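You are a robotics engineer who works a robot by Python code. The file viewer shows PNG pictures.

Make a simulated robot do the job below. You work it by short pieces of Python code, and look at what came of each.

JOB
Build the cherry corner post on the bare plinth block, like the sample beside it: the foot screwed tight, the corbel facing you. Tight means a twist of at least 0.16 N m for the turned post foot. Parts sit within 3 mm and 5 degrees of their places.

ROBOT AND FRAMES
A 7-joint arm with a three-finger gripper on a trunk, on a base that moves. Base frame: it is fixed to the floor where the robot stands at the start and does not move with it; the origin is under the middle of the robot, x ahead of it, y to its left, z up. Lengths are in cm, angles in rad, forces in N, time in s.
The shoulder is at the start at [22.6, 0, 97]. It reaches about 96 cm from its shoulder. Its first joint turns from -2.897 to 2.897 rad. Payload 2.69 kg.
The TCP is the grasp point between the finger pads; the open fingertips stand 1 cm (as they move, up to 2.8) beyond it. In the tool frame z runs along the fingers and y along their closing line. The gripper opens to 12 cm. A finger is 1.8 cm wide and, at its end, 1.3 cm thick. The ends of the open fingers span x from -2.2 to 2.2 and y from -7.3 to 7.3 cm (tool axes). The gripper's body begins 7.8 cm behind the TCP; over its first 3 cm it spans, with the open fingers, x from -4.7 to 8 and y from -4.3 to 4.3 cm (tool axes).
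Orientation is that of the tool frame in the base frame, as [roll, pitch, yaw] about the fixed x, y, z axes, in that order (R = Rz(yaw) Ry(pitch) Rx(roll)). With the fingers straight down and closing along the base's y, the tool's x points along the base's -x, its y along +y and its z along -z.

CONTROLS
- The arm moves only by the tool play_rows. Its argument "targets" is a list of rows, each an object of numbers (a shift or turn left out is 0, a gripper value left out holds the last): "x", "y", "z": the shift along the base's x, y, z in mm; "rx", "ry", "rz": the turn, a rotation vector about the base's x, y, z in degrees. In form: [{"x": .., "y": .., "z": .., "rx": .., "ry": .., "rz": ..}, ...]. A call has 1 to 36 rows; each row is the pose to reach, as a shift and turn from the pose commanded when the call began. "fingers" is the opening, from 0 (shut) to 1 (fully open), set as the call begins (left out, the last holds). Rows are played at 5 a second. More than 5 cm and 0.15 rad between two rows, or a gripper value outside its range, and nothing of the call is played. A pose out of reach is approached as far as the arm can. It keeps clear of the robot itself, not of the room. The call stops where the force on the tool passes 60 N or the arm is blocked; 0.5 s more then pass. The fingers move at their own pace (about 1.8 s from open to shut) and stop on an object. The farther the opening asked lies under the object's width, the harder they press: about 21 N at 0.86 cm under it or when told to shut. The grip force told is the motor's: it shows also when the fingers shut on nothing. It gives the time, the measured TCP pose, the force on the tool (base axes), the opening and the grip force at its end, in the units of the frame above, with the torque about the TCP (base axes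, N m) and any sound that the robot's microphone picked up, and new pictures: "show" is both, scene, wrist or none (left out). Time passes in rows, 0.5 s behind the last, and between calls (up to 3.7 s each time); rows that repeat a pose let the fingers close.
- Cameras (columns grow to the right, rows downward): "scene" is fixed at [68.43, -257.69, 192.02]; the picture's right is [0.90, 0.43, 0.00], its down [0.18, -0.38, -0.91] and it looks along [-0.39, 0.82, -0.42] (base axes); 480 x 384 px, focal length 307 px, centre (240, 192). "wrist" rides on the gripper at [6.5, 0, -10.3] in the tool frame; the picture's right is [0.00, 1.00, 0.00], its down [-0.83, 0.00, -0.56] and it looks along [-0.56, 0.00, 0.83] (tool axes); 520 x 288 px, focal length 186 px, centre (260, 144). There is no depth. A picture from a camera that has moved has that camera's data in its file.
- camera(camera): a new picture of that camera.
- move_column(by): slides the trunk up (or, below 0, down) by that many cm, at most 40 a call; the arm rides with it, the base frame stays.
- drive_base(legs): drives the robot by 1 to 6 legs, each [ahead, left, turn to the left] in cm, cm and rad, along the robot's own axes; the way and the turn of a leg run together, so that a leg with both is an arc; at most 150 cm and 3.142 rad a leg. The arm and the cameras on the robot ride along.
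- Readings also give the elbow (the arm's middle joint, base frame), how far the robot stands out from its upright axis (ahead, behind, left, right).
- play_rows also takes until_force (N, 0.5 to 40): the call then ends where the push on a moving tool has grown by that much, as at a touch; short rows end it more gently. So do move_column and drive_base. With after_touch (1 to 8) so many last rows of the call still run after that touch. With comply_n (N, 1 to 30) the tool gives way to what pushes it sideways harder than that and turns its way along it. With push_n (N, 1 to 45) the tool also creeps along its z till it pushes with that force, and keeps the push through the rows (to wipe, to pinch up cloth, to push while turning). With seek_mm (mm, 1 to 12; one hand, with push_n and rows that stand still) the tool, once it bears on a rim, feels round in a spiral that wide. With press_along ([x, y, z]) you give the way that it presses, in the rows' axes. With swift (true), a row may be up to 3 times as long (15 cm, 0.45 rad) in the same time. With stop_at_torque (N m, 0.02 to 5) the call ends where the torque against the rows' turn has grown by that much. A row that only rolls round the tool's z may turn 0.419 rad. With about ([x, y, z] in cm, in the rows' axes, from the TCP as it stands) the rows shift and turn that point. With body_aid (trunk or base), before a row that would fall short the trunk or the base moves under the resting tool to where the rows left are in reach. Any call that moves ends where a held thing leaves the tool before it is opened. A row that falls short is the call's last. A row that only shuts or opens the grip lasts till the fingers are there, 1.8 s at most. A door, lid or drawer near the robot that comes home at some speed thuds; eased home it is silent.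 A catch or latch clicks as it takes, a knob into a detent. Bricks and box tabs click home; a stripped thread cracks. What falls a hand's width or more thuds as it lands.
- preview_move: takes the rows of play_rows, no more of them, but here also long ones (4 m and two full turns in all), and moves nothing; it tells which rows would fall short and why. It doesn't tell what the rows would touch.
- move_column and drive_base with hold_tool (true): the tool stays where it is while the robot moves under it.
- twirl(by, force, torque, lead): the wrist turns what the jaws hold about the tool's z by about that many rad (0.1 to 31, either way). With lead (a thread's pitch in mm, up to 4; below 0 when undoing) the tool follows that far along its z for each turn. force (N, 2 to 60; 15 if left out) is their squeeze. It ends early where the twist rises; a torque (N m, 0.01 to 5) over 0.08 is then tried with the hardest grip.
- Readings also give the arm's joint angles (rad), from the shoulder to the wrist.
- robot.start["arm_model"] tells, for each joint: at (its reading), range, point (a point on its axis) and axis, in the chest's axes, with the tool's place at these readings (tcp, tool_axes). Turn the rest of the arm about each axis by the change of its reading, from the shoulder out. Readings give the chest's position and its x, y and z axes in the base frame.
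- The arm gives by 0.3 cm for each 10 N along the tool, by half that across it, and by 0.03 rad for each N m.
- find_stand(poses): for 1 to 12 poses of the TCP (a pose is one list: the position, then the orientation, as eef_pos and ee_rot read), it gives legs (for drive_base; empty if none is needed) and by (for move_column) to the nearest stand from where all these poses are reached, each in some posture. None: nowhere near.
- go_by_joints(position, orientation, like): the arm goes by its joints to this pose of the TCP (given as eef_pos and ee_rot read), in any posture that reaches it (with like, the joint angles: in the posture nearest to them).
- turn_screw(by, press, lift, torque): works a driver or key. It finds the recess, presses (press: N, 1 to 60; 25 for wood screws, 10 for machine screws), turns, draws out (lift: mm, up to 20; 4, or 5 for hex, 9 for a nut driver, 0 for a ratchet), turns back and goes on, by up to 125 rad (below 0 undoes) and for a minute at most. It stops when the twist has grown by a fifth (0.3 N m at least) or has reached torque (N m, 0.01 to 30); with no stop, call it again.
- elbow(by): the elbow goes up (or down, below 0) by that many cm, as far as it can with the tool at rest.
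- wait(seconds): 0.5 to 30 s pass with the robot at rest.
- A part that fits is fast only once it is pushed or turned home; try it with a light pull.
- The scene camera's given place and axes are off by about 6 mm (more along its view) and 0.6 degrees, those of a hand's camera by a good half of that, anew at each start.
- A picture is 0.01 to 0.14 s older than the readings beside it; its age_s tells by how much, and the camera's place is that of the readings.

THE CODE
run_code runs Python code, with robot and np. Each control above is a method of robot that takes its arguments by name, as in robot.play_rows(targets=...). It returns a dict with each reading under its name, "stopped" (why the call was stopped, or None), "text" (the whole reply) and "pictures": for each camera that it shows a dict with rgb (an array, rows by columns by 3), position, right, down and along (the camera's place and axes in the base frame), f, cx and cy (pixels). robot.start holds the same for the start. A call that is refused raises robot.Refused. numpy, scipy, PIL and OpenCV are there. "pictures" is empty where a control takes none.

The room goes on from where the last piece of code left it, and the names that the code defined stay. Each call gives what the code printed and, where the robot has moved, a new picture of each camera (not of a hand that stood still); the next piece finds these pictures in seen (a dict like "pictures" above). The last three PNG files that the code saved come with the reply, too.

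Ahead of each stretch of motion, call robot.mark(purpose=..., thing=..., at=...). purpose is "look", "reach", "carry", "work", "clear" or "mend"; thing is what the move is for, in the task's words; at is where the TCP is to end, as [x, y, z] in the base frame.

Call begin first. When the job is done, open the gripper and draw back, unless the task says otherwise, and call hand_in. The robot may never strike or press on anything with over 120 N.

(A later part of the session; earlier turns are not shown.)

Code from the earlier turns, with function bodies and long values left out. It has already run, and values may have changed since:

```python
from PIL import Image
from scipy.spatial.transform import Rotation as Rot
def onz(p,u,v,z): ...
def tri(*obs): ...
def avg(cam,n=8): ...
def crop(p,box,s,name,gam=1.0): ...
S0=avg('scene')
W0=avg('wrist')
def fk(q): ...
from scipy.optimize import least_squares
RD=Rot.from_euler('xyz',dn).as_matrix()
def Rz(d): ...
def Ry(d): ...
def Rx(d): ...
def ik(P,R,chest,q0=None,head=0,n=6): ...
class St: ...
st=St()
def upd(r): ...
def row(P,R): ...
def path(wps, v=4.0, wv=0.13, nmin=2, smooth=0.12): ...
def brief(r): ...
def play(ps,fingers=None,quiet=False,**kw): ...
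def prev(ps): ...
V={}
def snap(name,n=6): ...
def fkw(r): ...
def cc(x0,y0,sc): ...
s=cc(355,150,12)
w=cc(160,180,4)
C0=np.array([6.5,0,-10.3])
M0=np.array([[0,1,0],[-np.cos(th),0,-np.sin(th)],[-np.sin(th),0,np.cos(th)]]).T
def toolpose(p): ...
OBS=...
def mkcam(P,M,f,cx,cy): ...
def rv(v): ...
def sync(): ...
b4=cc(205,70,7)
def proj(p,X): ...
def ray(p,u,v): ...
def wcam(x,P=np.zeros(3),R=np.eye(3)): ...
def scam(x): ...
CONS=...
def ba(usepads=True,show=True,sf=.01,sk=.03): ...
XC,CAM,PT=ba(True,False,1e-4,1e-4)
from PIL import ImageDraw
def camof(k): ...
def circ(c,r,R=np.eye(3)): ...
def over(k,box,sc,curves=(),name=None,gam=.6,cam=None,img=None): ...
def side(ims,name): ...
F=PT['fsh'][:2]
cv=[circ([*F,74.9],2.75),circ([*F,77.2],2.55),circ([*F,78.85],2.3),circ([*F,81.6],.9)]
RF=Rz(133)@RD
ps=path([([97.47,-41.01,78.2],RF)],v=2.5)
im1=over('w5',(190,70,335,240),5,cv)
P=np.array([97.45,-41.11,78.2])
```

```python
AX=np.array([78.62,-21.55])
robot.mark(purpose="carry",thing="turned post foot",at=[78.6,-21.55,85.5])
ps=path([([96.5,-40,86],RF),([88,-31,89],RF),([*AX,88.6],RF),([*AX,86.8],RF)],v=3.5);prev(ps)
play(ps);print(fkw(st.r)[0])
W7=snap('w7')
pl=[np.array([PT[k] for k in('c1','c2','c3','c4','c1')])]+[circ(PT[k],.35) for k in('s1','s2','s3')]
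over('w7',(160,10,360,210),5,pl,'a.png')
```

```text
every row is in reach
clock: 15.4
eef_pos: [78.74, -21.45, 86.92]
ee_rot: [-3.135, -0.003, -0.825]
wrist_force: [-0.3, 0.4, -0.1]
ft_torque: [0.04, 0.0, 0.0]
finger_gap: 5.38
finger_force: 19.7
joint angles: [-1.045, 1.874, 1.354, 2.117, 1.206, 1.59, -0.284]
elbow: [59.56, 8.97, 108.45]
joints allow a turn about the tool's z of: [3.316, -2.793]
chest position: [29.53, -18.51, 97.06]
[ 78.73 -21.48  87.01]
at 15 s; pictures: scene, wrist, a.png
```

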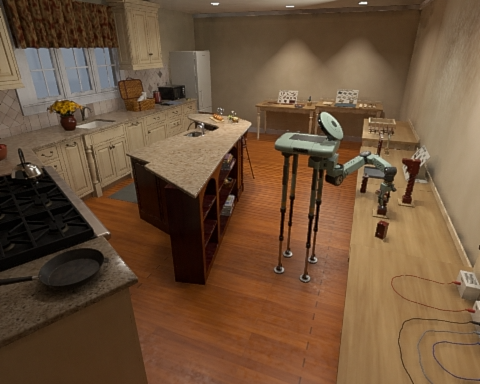

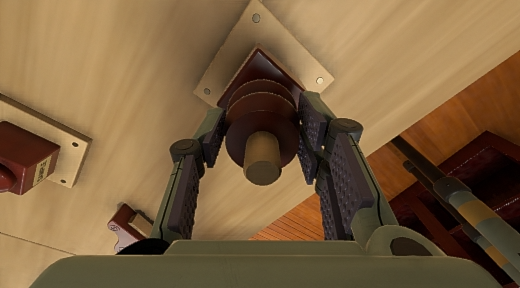

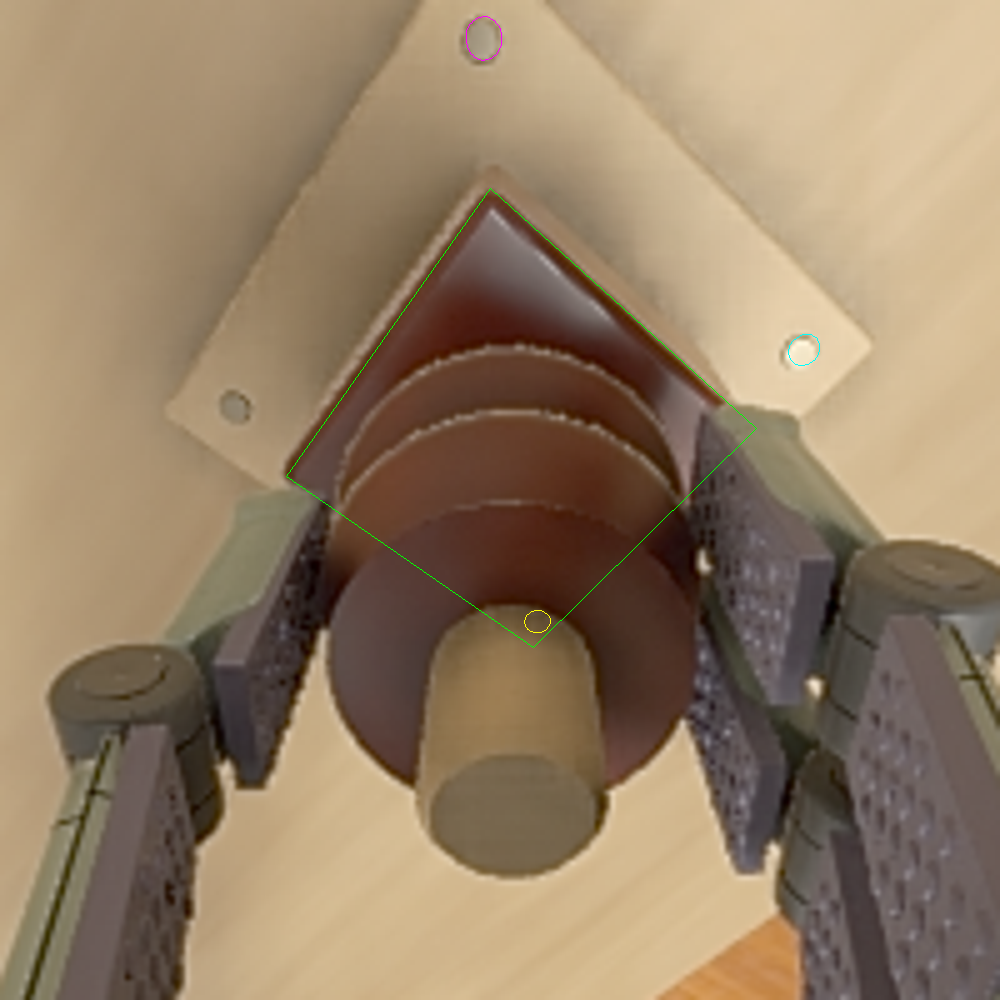

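```python
def show():
    p1,R1=fkw(st.r);print('fk',p1,'z-axis',R1[:,2].round(4).tolist(),st.R[:,2].round(4).tolist())
show()
st.cp,st.cR=toolpose(W7)
T=np.array([78.65,-21.58])
ps=[(np.array([*T,z]),RF) for z in np.arange(86.7,84.3,-0.2)]
play(ps,until_force=4);show()
W8=snap('w8');over('w8',(160,10,360,210),5,pl,'a.png')
```

```text
fk [ 78.73 -21.48  87.01] z-axis [0.0054, 0.0015, -1.0] [0.0069, 0.0023, -1.0]
clock: 17.1
eef_pos: [78.69, -21.85, 85.99]
ee_rot: [3.141, 0.001, -0.816]
wrist_force: [0.1, 0.2, -0.2]
ft_torque: [0.03, 0.0, -0.02]
finger_gap: 5.38
finger_force: 20.5
joint angles: [-1.04, 1.866, 1.374, 2.122, 1.216, 1.578, -0.298]
elbow: [59.89, 9.39, 108.38]
joints allow a turn about the tool's z of: [3.316, -2.793]
chest position: [29.54, -18.5, 97.05]
stopped in row 6: the force on the tool changed by as much as was asked; the commanded pose now lies on the row's line, as far along as the tool got
STOPPED stopped in row 6: the force on the tool changed by as much as was asked; the commanded pose now lies on the row's line, as far along as the tool got
fk [ 78.7  -21.61  86.12] z-axis [-0.0016, -0.0006, -1.0] [-0.0011, 0.0003, -1.0]
at 17 s; pictures: scene, wrist, a.png
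```

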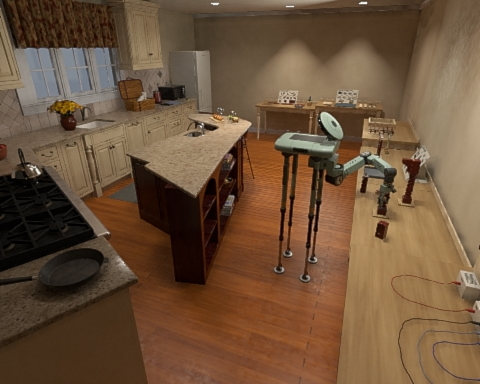

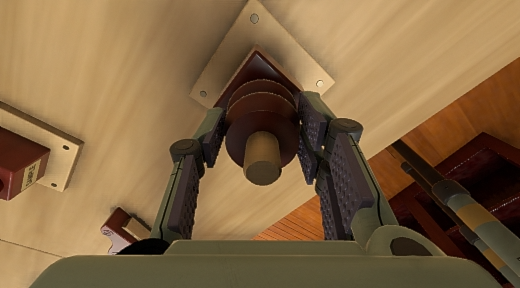

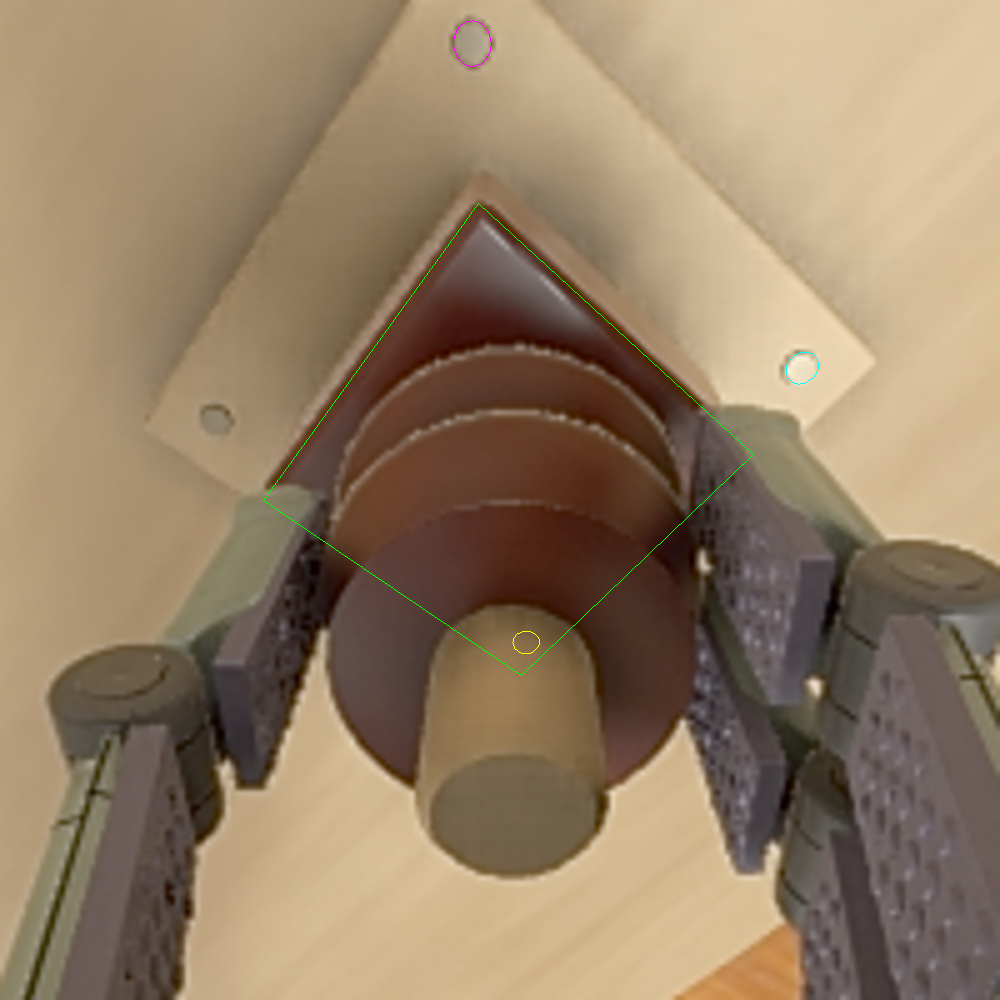

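```python
def toolpose(p):
    r=p['r'];p1,R1=fkw(r);p2=np.array(r['eef_pos']);R2=Rot.from_euler('xyz',r['ee_rot']).as_matrix()
    R3=np.array([p['right'],p['down'],p['along']]).T@M0.T;p3=p['position']-R3@C0
    return (5*p1+p2+p3)/7,Rot.from_matrix(np.array([R1,R2,R3])).mean(weights=[5,1,1]).as_matrix()
def sync():
    p1,R1=fkw(st.r); st.cp=(5*p1+st.p)/6; st.cR=Rot.from_matrix(np.array([R1,st.R])).mean(weights=[5,1]).as_matrix()
a7=cc(160,10,5)
OBS['s3']+=[('w7',a7(483,41),.3),('w8',a7(472,43),.3)]
OBS['s1']+=[('w7',a7(801,352),.3),('w8',a7(799,367),.3)]
OBS['s4']=[('w4',b4(154,1155),.3),('w7',a7(236,407),.3),('w8',a7(217,419),.3)]
CONS.append(lambda P:np.r_[((P['s1']+P['s4'])/2-P['stud'])[:2],P['s4'][2]-P['s1'][2]]/.02)
a5=cc(190,70,5)
OBS['ftop'].append(('w5',a5(373,508),.4))
XC,CAM,PT=ba(True,False,1e-4,1e-4);print(PT['stud'],PT['ftop'],PT['c1'],PT['bb1'])
from scipy.ndimage import map_coordinates,gaussian_filter
def edges(img,cam,curve,rng=2.5,keep=None):
    uv=proj(cam,curve);t=np.gradient(uv,axis=0);t/=np.linalg.norm(t,axis=1)[:,None];n=np.c_[-t[:,1],t[:,0]]
    a=np.sqrt(np.asarray(img,float));ds=np.arange(-rng,rng+.01,.1);out=[]
    for i in range(len(uv)):
        if keep is not None and not keep(i,uv[i]): continue
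        q=uv[i]+ds[:,None]*n[i]-.5
        g=0
        for c in range(3):
            g=g+(map_coordinates(a[...,c],[q[:,1]+.6*n[i,1],q[:,0]+.6*n[i,0]],order=1)-map_coordinates(a[...,c],[q[:,1]-.6*n[i,1],q[:,0]-.6*n[i,0]],order=1))**2
        j=np.argmax(g);m=np.abs(ds-ds[j])<.75;d=(ds[m]*g[m]).sum()/g[m].sum()
        out.append((i,uv[i]+d*n[i],n[i],np.sqrt(g[j])))
    return out
ct=wcam(XC)
for k in('w5','w6','w8'):
    P_,R_=toolpose(V[k])
    for nm,z,r0 in(('dowel',-3.22,.85),('sh',-.5,2.25)):
        x=np.array([0,0,r0])
        for it in range(3):
            E=edges(V[k]['rgb'],ct,circ([x[0],x[1],z],x[2]),2.5 if it==0 else 1.5,keep=(lambda i,uv:uv[1]<163) if nm=='sh' else None)
            x=least_squares(lambda x:[(proj(ct,circ([x[0],x[1],z],x[2])[i])-u)@n for i,u,n,g in E],x,loss='soft_l1',f_scale=.4).x
        print(k,nm,x.round(3).tolist(),P_+R_@[x[0],x[1],z])
c=CAM['w8'];Rt=np.array([c['right'],c['down'],c['along']]).T@np.array([ct['right'],ct['down'],ct['along']]);Pt=c['position']-Rt@ct['position']
print('stud in tool',Rt.T@(PT['stud']-Pt),Pt)
```

```text
wrist [-0.16 -0.19  0.14] [ 0.    0.13 -0.58] sd [0.04 0.02 0.08] [0.07 0.08 0.06] scene [-0.01 -0.03  0.  ] [-0.03 -0.02 -0.18] pad [0.88 1.3  4.63 0.04] [0.16 1.   2.32] f,k% [ 0. -0. -0. -0.] [0.01 0.01 0.01 0.01] cost 18.513654490802498
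[ 78.6  -21.51  81.63] [ 97.46 -41.    81.56] [ 75.63 -24.93  79.98] [ 76.29 -56.48  73.96]
w5 dowel [0.044, 0.096, 0.847] [ 97.45 -41.01  81.58]
w5 sh [-0.052, 0.119, 2.304] [ 97.38 -40.94  78.86]
w6 dowel [-0.062, 0.016, 0.845] [ 97.39 -41.07  81.6 ]
w6 sh [-0.17, 0.028, 2.314] [ 97.32 -40.99  78.88]
w8 dowel [-0.064, 0.015, 0.843] [ 78.65 -21.6   89.3 ]
w8 sh [-0.162, 0.023, 2.308] [ 78.57 -21.54  86.58]
stud in tool [-0.14 -0.04  4.46] [ 78.68 -21.64  86.1 ]
at 17 s; pictures: none, as the robot has not moved
```

```python
sync()
robot.mark(purpose="work",thing="turned post foot",at=[78.6,-21.55,84.3])
r=robot.play_rows(targets=[{"z":0}]*3,push_n=8,seek_mm=2);upd(r);sync();brief(r);show()
W9=snap('w9');over('w9',(160,10,360,210),5,pl,'a.png')
```

```text
clock: 24.7
eef_pos: [78.77, -21.59, 85.15]
ee_rot: [3.126, 0.007, -0.824]
wrist_force: [-2.9, -0.1, -0.1]
mean force: [0.86, 1.59, 5.59]
ft_torque: [0.03, 0.09, 0.04]
finger_gap: 5.38
finger_force: 20.5
joint angles: [-1.035, 1.852, 1.4, 2.119, 1.227, 1.569, -0.288]
elbow: [60.18, 9.54, 107.46]
joints allow a turn about the tool's z of: [3.316, -2.793]
the tool went since the first touch: [0.09, -0.03, -0.1]
chest position: [29.53, -18.51, 97.05]
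stopped in row 3: it sank and bears again, or is held from two sides; the commanded pose is now the measured one
fk [ 78.8  -21.56  85.04] z-axis [-0.0155, -0.0039, -0.9999] [-0.0162, -0.0055, -0.9999]
at 25 s; pictures: scene, wrist, a.png
```

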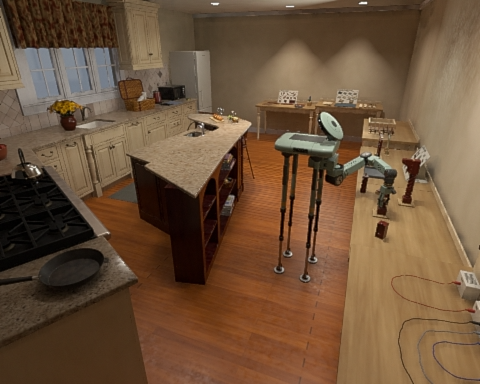

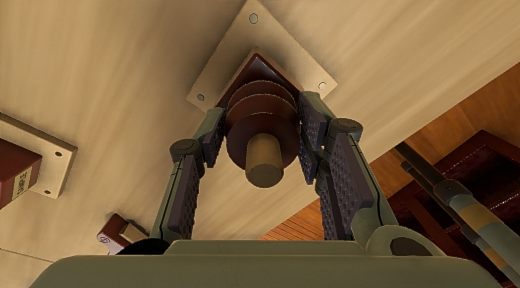

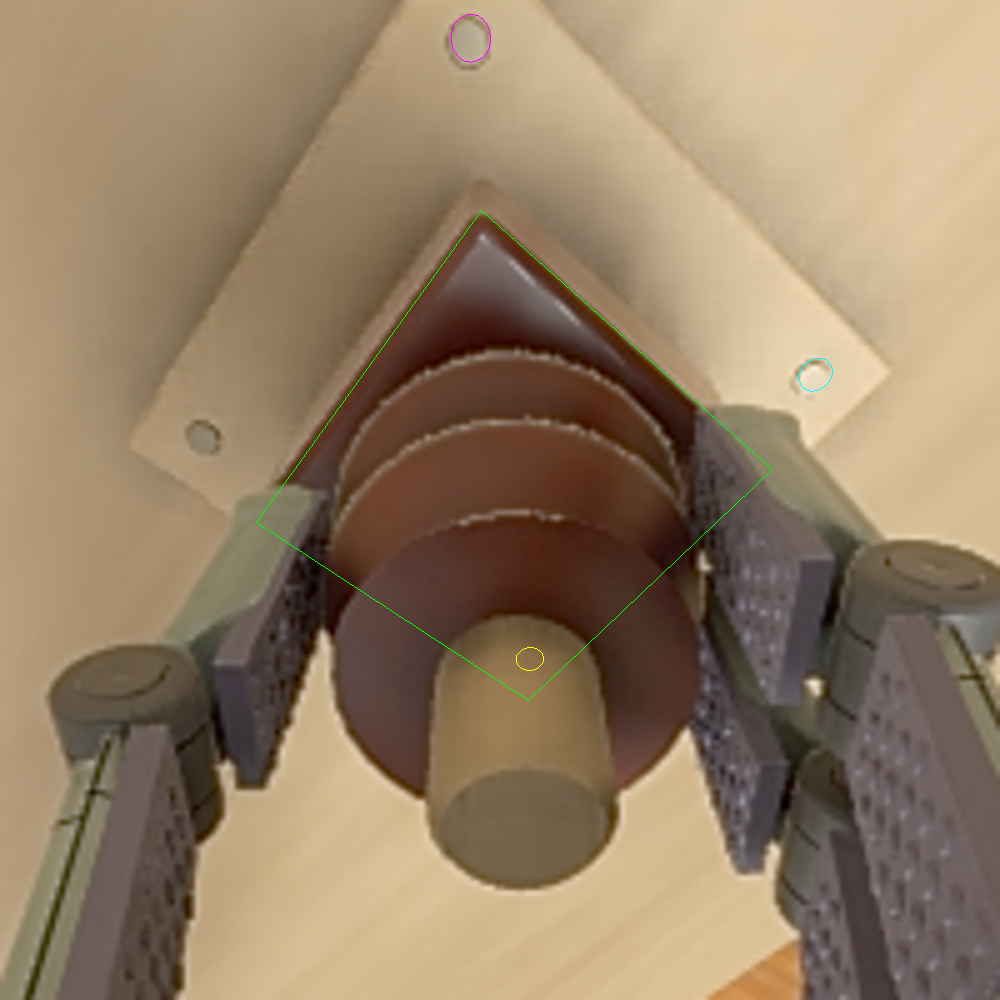

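```python
AX=np.array([78.62,-21.52])
play(path([([*AX,85.0],RF)],nmin=2));show()
r=robot.twirl(by=6.3,lead=1.25,force=20,torque=0.25);upd(r);sync();brief(r);show()
W10=snap('w10');over('w10',(160,10,360,210),5,pl,'a.png')
```

```text
clock: 25.5
eef_pos: [78.72, -21.59, 85.13]
ee_rot: [3.141, -0.008, -0.822]
wrist_force: [3.0, -2.5, 1.5]
ft_torque: [-0.09, 0.05, 0.01]
finger_gap: 5.38
finger_force: 20.4
joint angles: [-1.044, 1.852, 1.395, 2.136, 1.241, 1.559, -0.295]
elbow: [59.66, 9.37, 107.61]
joints allow a turn about the tool's z of: [3.316, -2.793]
chest position: [29.54, -18.52, 97.06]
fk [ 78.73 -21.56  85.01] z-axis [0.0027, -0.0042, -1.0] [0.005, -0.0063, -1.0]
clock: 41.8
eef_pos: [78.59, -21.46, 84.81]
ee_rot: [-3.124, -0.004, -0.835]
wrist_force: [0.9, -0.6, -0.4]
mean force: [0.03, 0.14, -0.03]
ft_torque: [-0.01, 0.02, 0.04]
finger_gap: 6.73
finger_force: 0.0
joint angles: [-1.051, 1.885, 1.408, 2.149, 1.236, 1.531, -0.284]
elbow: [59.64, 9.4, 108.28]
chest position: [29.53, -18.51, 97.06]
fingers rolled: 6.301
strokes: 4
fk [ 78.57 -21.5   84.97] z-axis [0.0141, 0.0069, -0.9999] [0.0157, 0.0088, -0.9998]
at 42 s; pictures: scene, wrist, a.png
```

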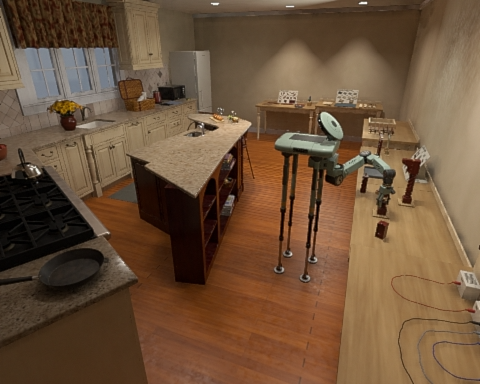

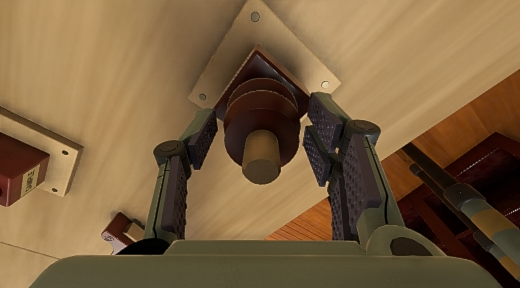

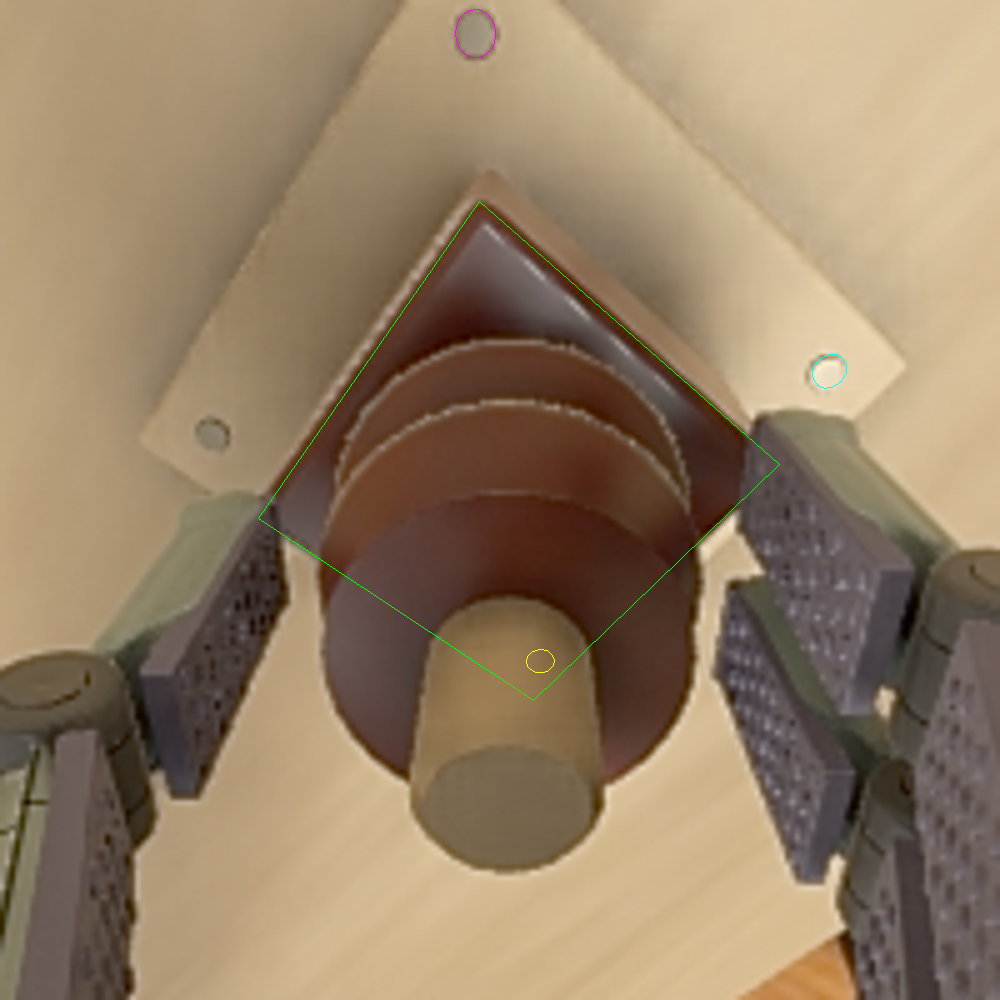

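```python
def fitcirc(k,c0,r0,fixxy=False,keep=None,cam=None):
    cam=cam or camof(k);x=np.array(c0,float)
    for it in range(4):
        E=edges(V[k]['rgb'],cam,circ(x,r0),3 if it==0 else 1.2,keep)
        x=least_squares(lambda x:np.r_[[(proj(cam,circ(x,r0)[i])-u)@n for i,u,n,g in E],(x[:2]-c0[:2])*(300 if fixxy else 0)],x,loss='soft_l1',f_scale=.4).x
    return x
for k,z in(('w8',89.3),('w9',88.3),('w10',88.15)):
    print(k,fitcirc(k,np.array([*AX,z]),.845),fitcirc(k,np.array([*AX,z]),.845,True))
```

```text
w8 [ 78.62 -21.59  89.3 ] [ 78.61 -21.52  89.25]
w9 [ 78.61 -21.46  88.31] [ 78.62 -21.52  88.36]
w10 [ 78.63 -21.54  88.22] [ 78.62 -21.52  88.19]
at 42 s; pictures: none, as the robot has not moved
```

```python
r=robot.twirl(by=19,lead=1.25,force=20,torque=0.25);upd(r);sync();brief(r);show()
W11=snap('w11');over('w11',(160,10,360,210),5,pl,'a.png')
print(fitcirc('w11',np.array([*AX,87.85]),.845),fitcirc('w11',np.array([*AX,87.85]),.845,True))
```

```text
clock: 85.8
eef_pos: [78.55, -21.57, 84.99]
ee_rot: [-3.137, 0.017, -2.773]
wrist_force: [-1.2, -0.3, -0.2]
mean force: [0.1, 0.11, -0.16]
ft_torque: [0.01, 0.03, 0.01]
finger_gap: 6.73
finger_force: 0.1
joint angles: [-1.037, 1.789, 1.354, 2.15, 1.286, 1.623, 1.625]
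elbow: [60.45, 9.85, 105.39]
chest position: [29.46, -18.49, 96.95]
fingers rolled: 18.012
strokes: 8
stopped: the twist at the wrist rose to the torque asked for
fk [ 78.49 -21.44  85.06] z-axis [0.017, 0.0021, -0.9999] [0.0175, 0.0018, -0.9998]
[ 78.59 -21.45  87.72] [ 78.62 -21.5   87.69]
at 86 s; pictures: scene, wrist, a.png
```

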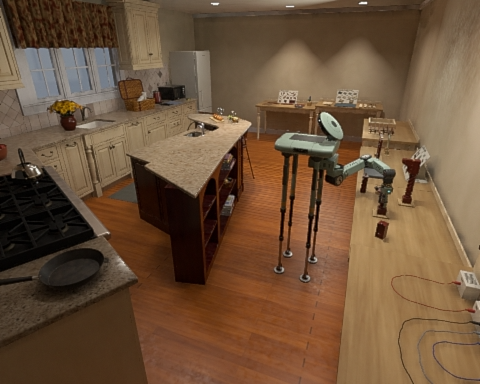

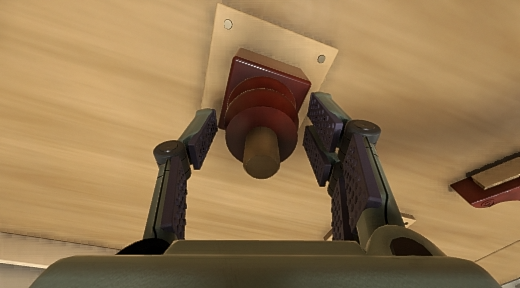

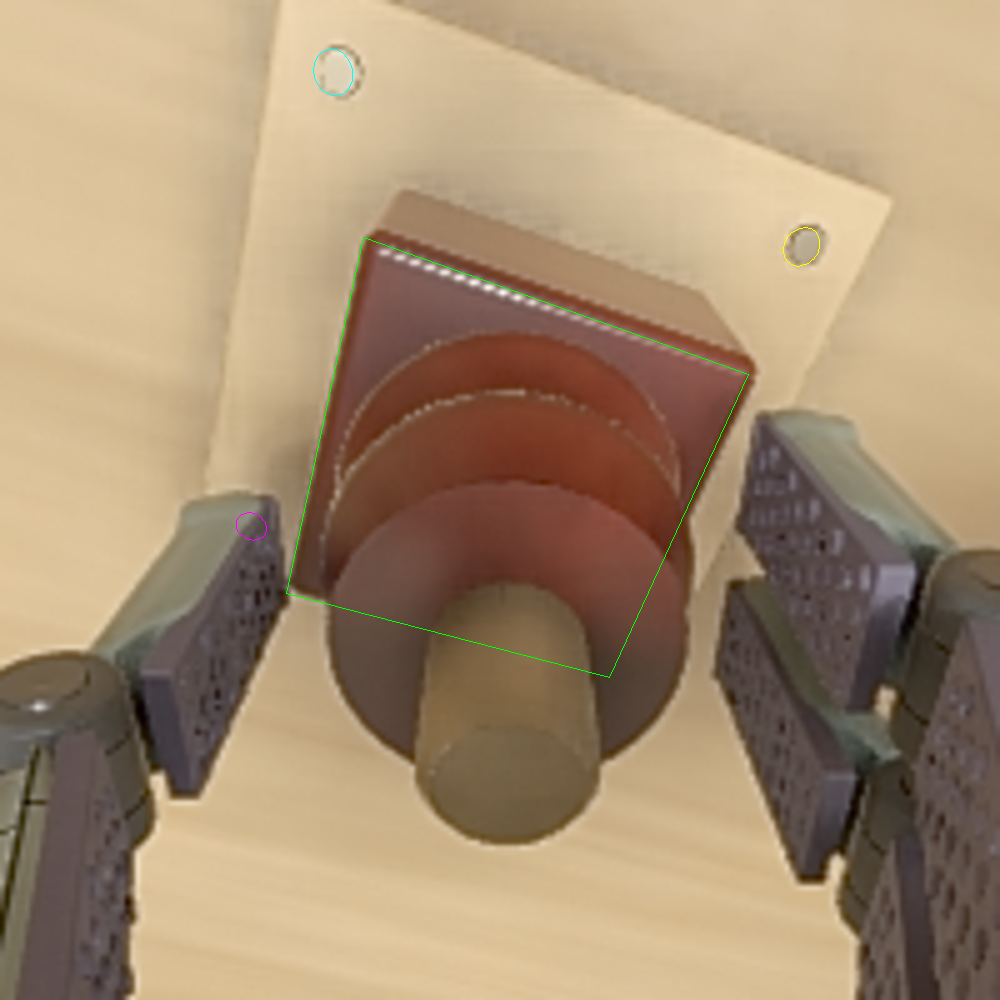

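```python
OBS['s1']+=[('w11',a7(339,71),.3),('w10',a7(827,371),.3)]
OBS['s2']+=[('w11',a7(806,245),.3)]
OBS['s3']+=[('w10',a7(475,34),.3)];OBS['s4']+=[('w10',a7(213,433),.3)]
OBS['c1']+=[('w11',a7(366,231),.5)];OBS['c2']+=[('w11',a7(757,369),.5)];OBS['c4']+=[('w11',a7(287,594),.6)]
XC,CAM,PT=ba(True,False,1e-4,1e-4);print(PT['stud'],PT['ftop'],PT['c1'],PT['bb1'],PT['s1'])
for k,c in(('w4',PT['ftop']),('w5',PT['ftop']),('w10',[*AX,88.2]),('w11',[*AX,87.7])):
    print(k,fitcirc(k,np.array(c),.845),fitcirc(k,np.array(c),.845,True))
print('yaw',np.degrees(np.arctan2(*(PT['s3']-PT['s1'])[1::-1])),np.degrees(np.arctan2(*(PT['s2']-PT['s1'])[1::-1]))-90)
print('shaft top',tri((camof('S'),*s(131,287)),(camof('w0'),*w(1336,254))))
print('shaft sh',tri((camof('S'),*s(128,312)),(camof('w0'),*w(1288,210))))
print('shaft base',onz(camof('S'),*s(95,500),74))
S1=avg('scene',6);crop(S1,(355,150,435,250),10,'a.png',0.7)
crop(W0,(430,170,520,260),10,'b.png',0.6)
side([Image.fromarray(V['w7']['rgb'].astype(np.uint8)).crop((0,90,170,260)).resize((850,850),Image.BICUBIC),Image.fromarray(V['w11']['rgb'].astype(np.uint8)).crop((435,130,520,240)).resize((680,880),Image.BICUBIC)],'c.png')
```

```text
wrist [-0.18 -0.2   0.17] [-0.01  0.13 -0.59] sd [0.03 0.02 0.08] [0.07 0.08 0.06] scene [-0.01 -0.03  0.  ] [-0.04 -0.02 -0.18] pad [0.87 1.3  4.62 0.02] [0.16 1.   2.31] f,k% [ 0. -0. -0. -0.] [0.01 0.01 0.01 0.01] cost 20.63808958387485
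[ 78.59 -21.51  81.62] [ 97.45 -40.99  81.54] [ 75.6  -24.95  80.  ] [ 76.3  -56.46  73.94] [ 74.23 -26.52  75.16]
w4 [ 97.74 -41.23  82.51] [ 97.45 -40.99  81.61]
w5 [ 97.43 -40.97  81.55] [ 97.45 -40.99  81.58]
w10 [ 78.61 -21.51  88.19] [ 78.62 -21.52  88.21]
w11 [ 78.63 -21.45  87.68] [ 78.62 -21.52  87.7 ]
yaw 4.091504594004266 3.960529176509894
shaft top (array([61.47, 15.75, 92.14]), [0.34, 0.34])
shaft sh (array([61.57, 15.84, 89.91]), [0.11, 0.11])
shaft base [61.68 17.28 74.  ]
at 86 s; pictures: a.png, b.png, c.png
```

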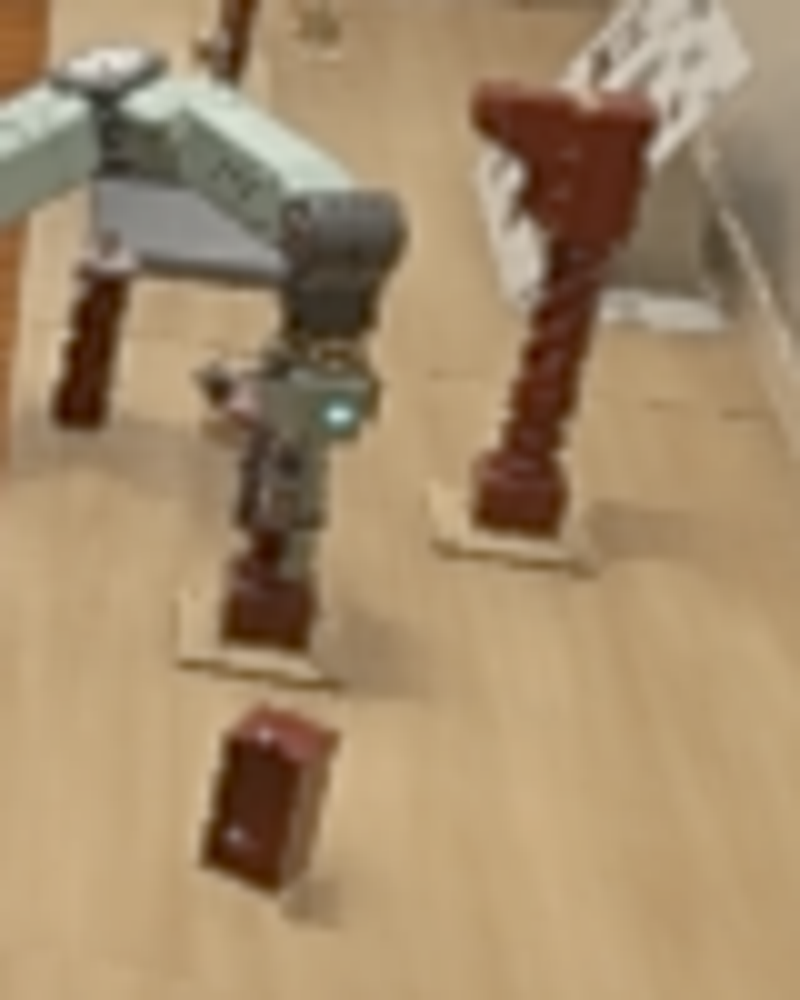

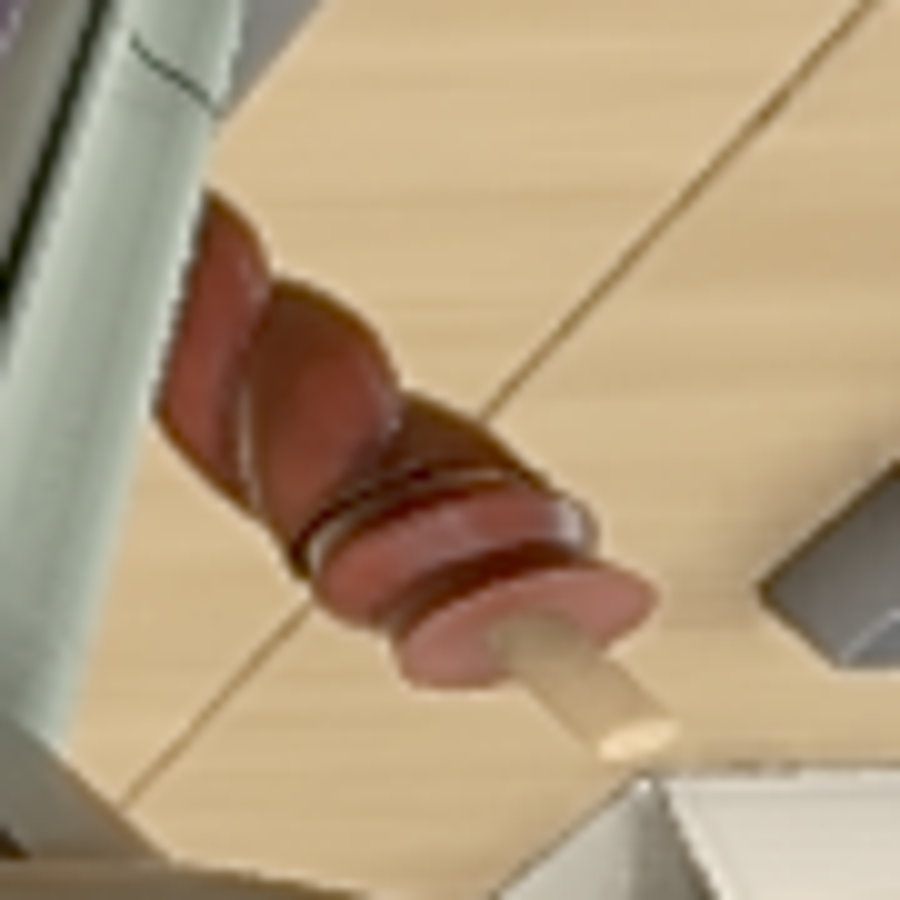

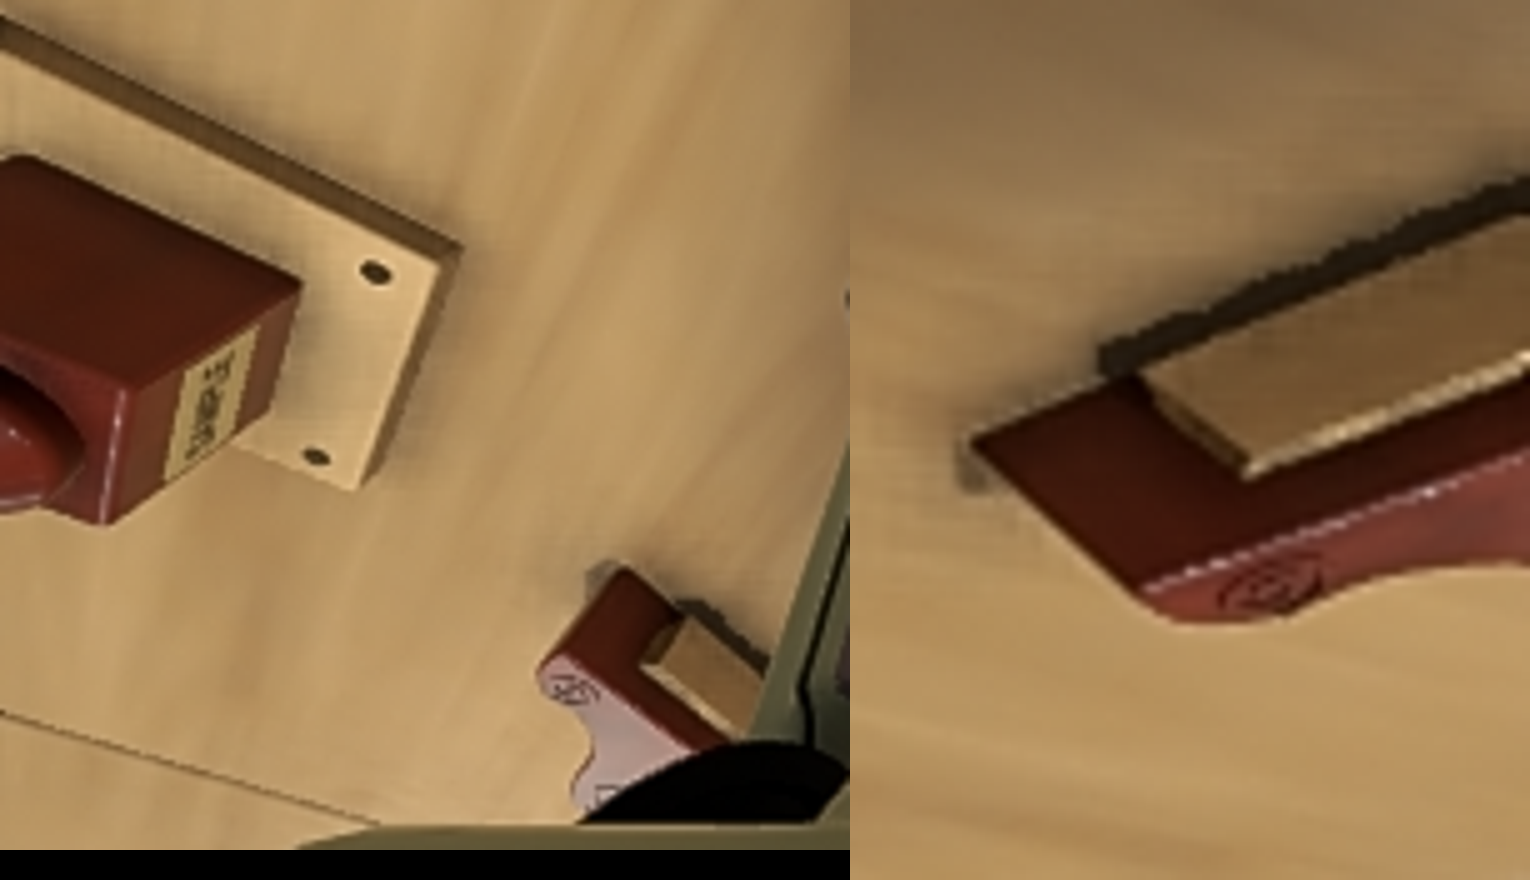

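```python
robot.mark(purpose="clear",thing="turned post foot",at=[78.5,-21.5,91.4])
r=robot.move_column(by=6.4);upd(r);sync();brief(r);show()
robot.mark(purpose="reach",thing="twisted post shaft",at=[61.5,15.8,87])
ps=path([([77,-18,96],Rz(30)@RD),([63,7,97.5],Rz(60)@RD)]);prev(ps)
prev(ps+[(np.array([61.5,15.8,97]),Rz(75)@RD),(np.array([61.5,15.8,86]),Rz(75)@RD)])
```

```text
clock: 87.1
eef_pos: [78.56, -21.43, 91.31]
ee_rot: [-3.137, 0.017, -2.773]
wrist_force: [0.1, -0.2, -0.4]
ft_torque: [0.01, -0.02, 0.0]
finger_gap: 6.73
finger_force: 0.0
joint angles: [-1.037, 1.794, 1.353, 2.149, 1.281, 1.621, 1.627]
elbow: [60.38, 9.72, 112.09]
chest position: [29.64, -18.57, 103.2]
fk [ 78.65 -21.56  91.43] z-axis [0.0167, 0.0018, -0.9999] [0.0175, 0.0018, -0.9998]
every row is in reach
every row is in reach
at 87 s; pictures: scene, wrist
```

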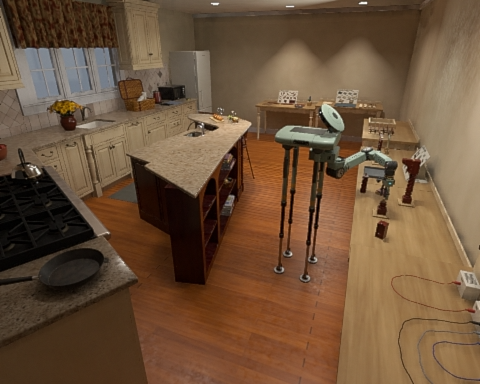

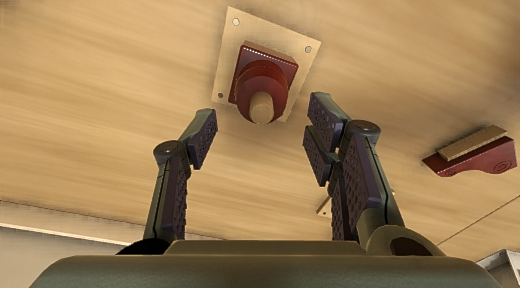

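```python
W12=snap('w12')
play(ps,fingers=0.68);show()
W13=snap('w13');crop(W13,(0,0,520,288),3,'a.png',0.7)
crop(W12,(410,110,520,190),10,'b.png',0.6)
```

```text
clock: 89.8
eef_pos: [63.12, 7.09, 97.54]
ee_rot: [-3.135, -0.001, -2.096]
wrist_force: [-0.6, 0.1, -0.4]
ft_torque: [0.01, 0.01, -0.01]
finger_gap: 8.12
finger_force: 0.0
joint angles: [-1.997, 1.826, 1.166, 2.194, 1.121, 1.73, 1.806]
elbow: [28.43, 14.5, 113.59]
joints allow a turn about the tool's z of: [1.222, -0.524]
chest position: [29.58, -18.54, 103.35]
fk [63.11  7.16 97.59] z-axis [0.0029, -0.0027, -1.0] [0.0052, -0.0042, -1.0]
at 90 s; pictures: scene, wrist, a.png, b.png
```

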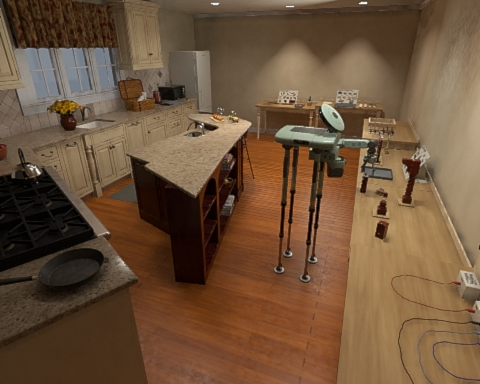

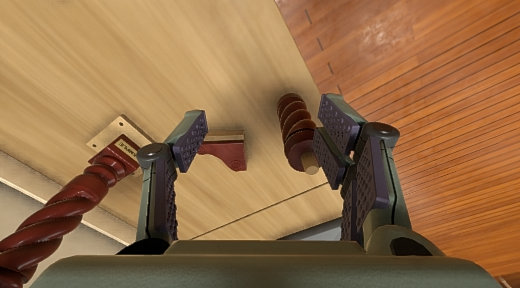

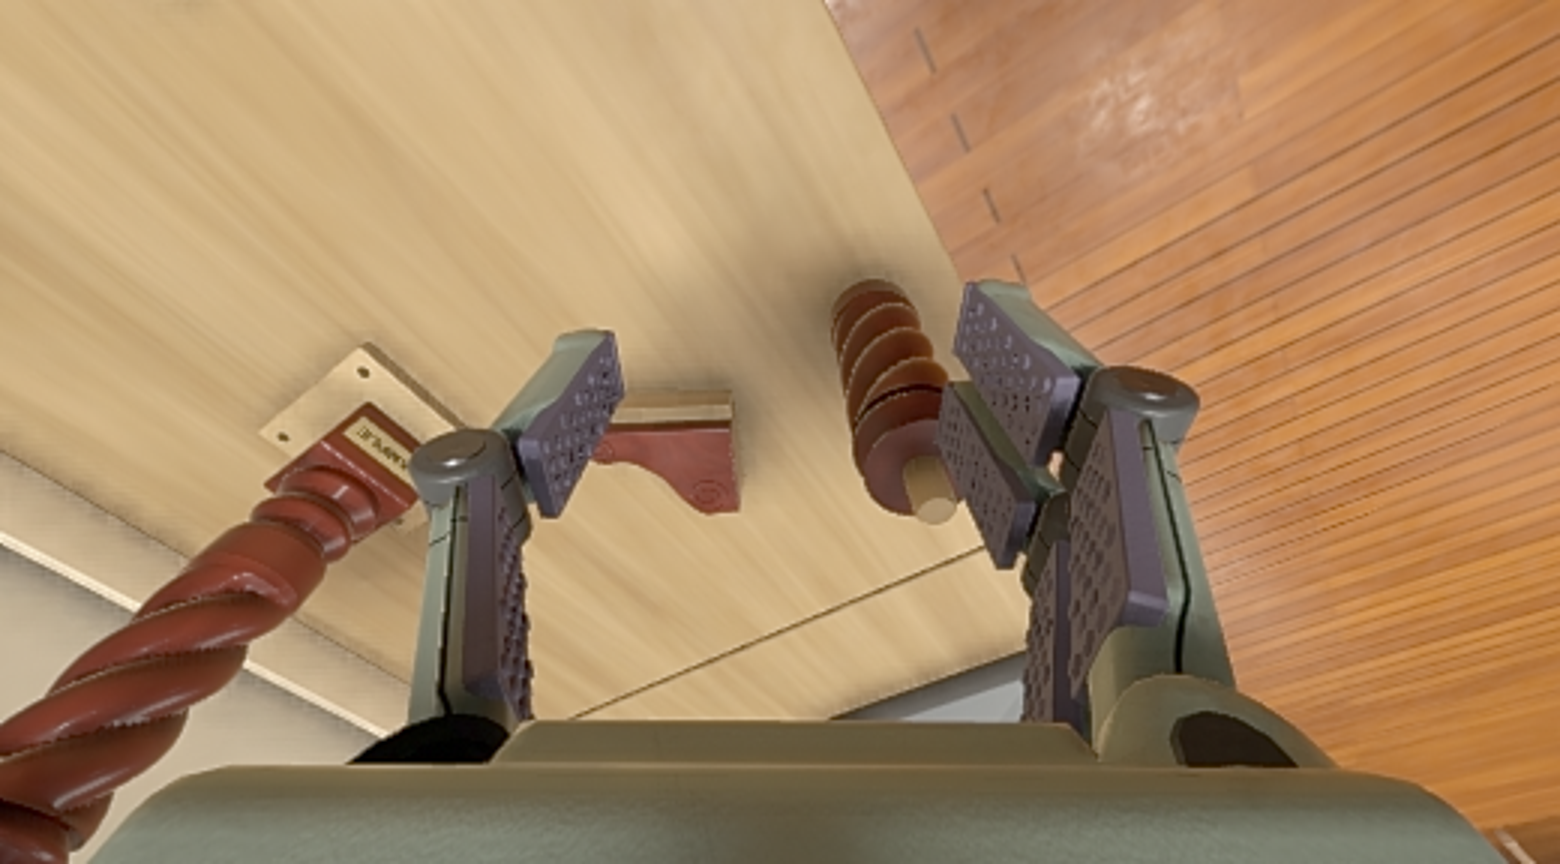

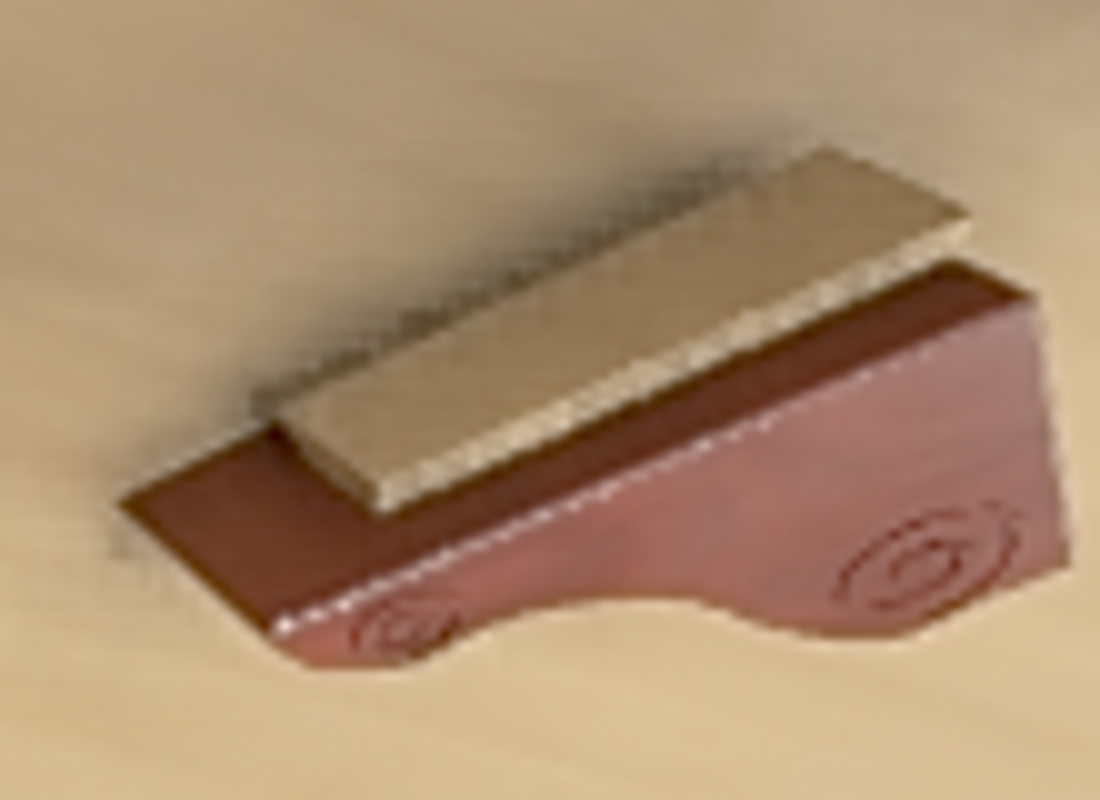

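```python
c0=cc(430,170,10)
print(tri((camof('w0'),*c0(637,738)),(camof('w13'),936/3,510/3)))
print(tri((camof('w0'),*c0(531,629)),(camof('w13'),921/3,470/3)))
SH=tri((camof('w0'),*c0(637,738)),(camof('w13'),936/3,510/3))[0]
cv=[circ([*SH[:2],74],2.5),circ([*SH[:2],89.5],2.3),circ(SH,.75),circ([*SH[:2],87.9],2.5)]
side([over('w13',(265,85,330,185),9,cv),over('w0',(430,170,520,260),10,cv)],'a.png')
```

```text
(array([61.88, 16.23, 92.32]), [0.0, 0.0])
(array([61.89, 16.31, 89.91]), [0.08, 0.08])
at 90 s; pictures: a.png
```

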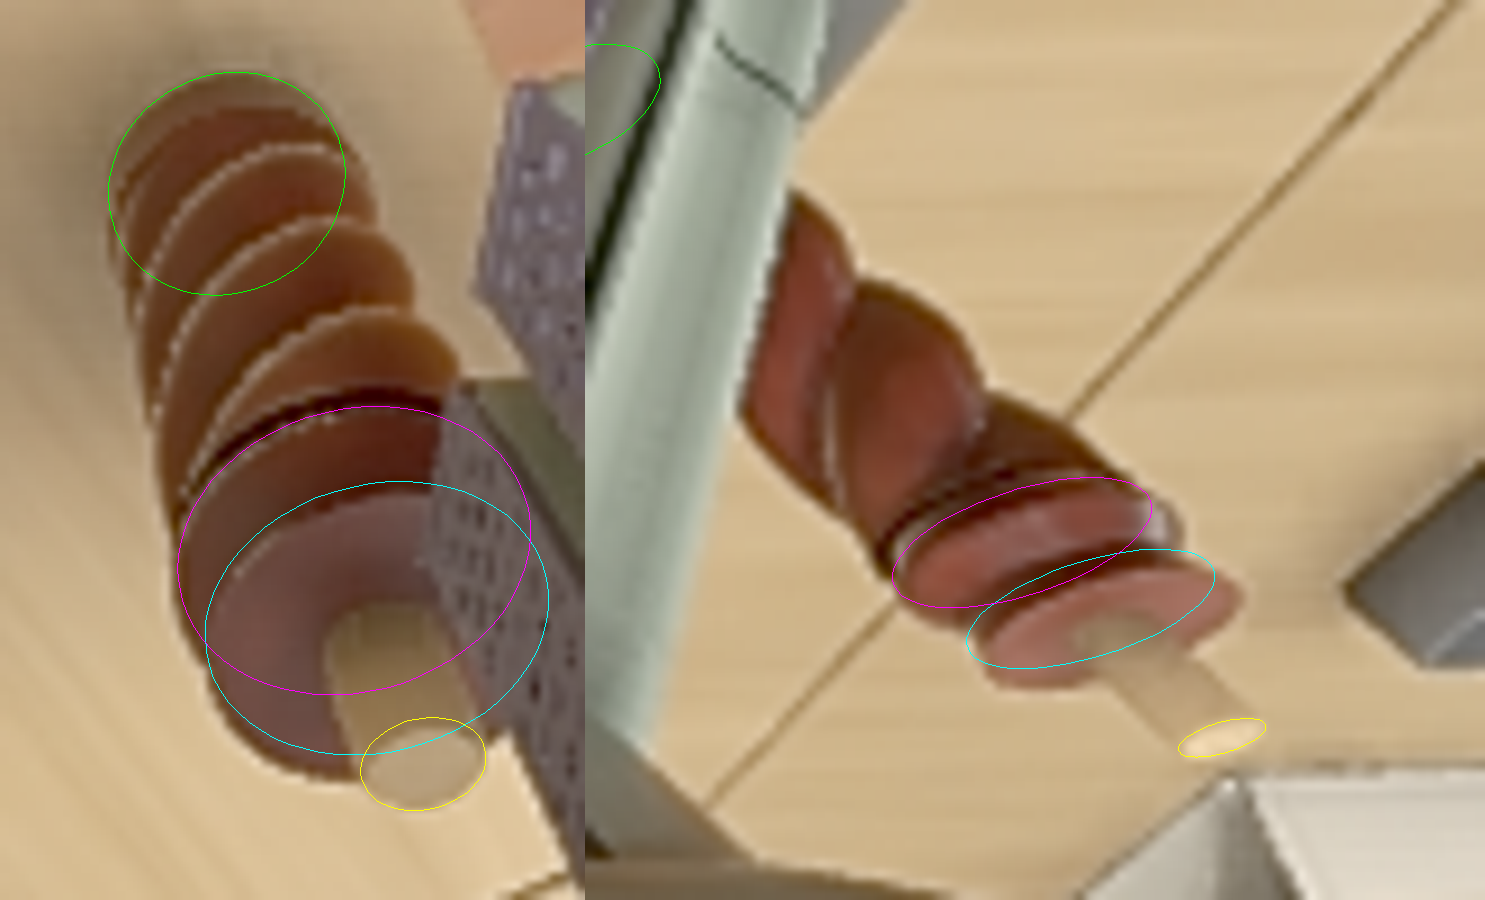

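```python
RS=Rz(75)@RD
SX=np.array([61.88,16.25])
st.cp=st.cp+np.array([.05,.07,.05])
ps=path([([*SX,97.2],RS),([*SX,93],RS),([*SX,85.5],RS)],v=3,smooth=.08)
print(np.array([a for a,b in ps]))
play(ps);show()
W14=snap('w14')
cv=[circ([*SX,74],2.5),circ([*SX,90],2.3),circ([*SX,92.33],.75),circ([*SX,88.3],2.6)]
over('w14',(0,0,520,288),3,cv,'a.png')
```

```text
[[62.96  7.8  97.52]
 [62.73  9.59 97.45]
 [62.39 12.21 97.35]
 [62.06 14.81 97.23]
 [61.89 16.2  95.93]
 [61.88 16.25 93.33]
 [61.88 16.25 90.69]
 [61.88 16.25 88.04]
 [61.88 16.25 86.24]
 [61.88 16.25 85.5 ]]
clock: 92.2
eef_pos: [61.8, 16.28, 85.29]
ee_rot: [3.139, 0.0, -1.828]
wrist_force: [0.2, -0.4, -0.1]
ft_torque: [-0.01, 0.02, 0.01]
finger_gap: 8.12
finger_force: 0.0
joint angles: [-2.061, 1.669, 1.473, 2.107, 1.438, 1.609, 1.773]
elbow: [25.79, 14.78, 106.88]
joints allow a turn about the tool's z of: [1.222, -3.316]
chest position: [29.57, -18.54, 103.36]
fk [61.86 16.28 85.38] z-axis [-0.0046, 0.0019, -1.0] [-0.0025, 0.0007, -1.0]
at 92 s; pictures: scene, wrist, a.png
```

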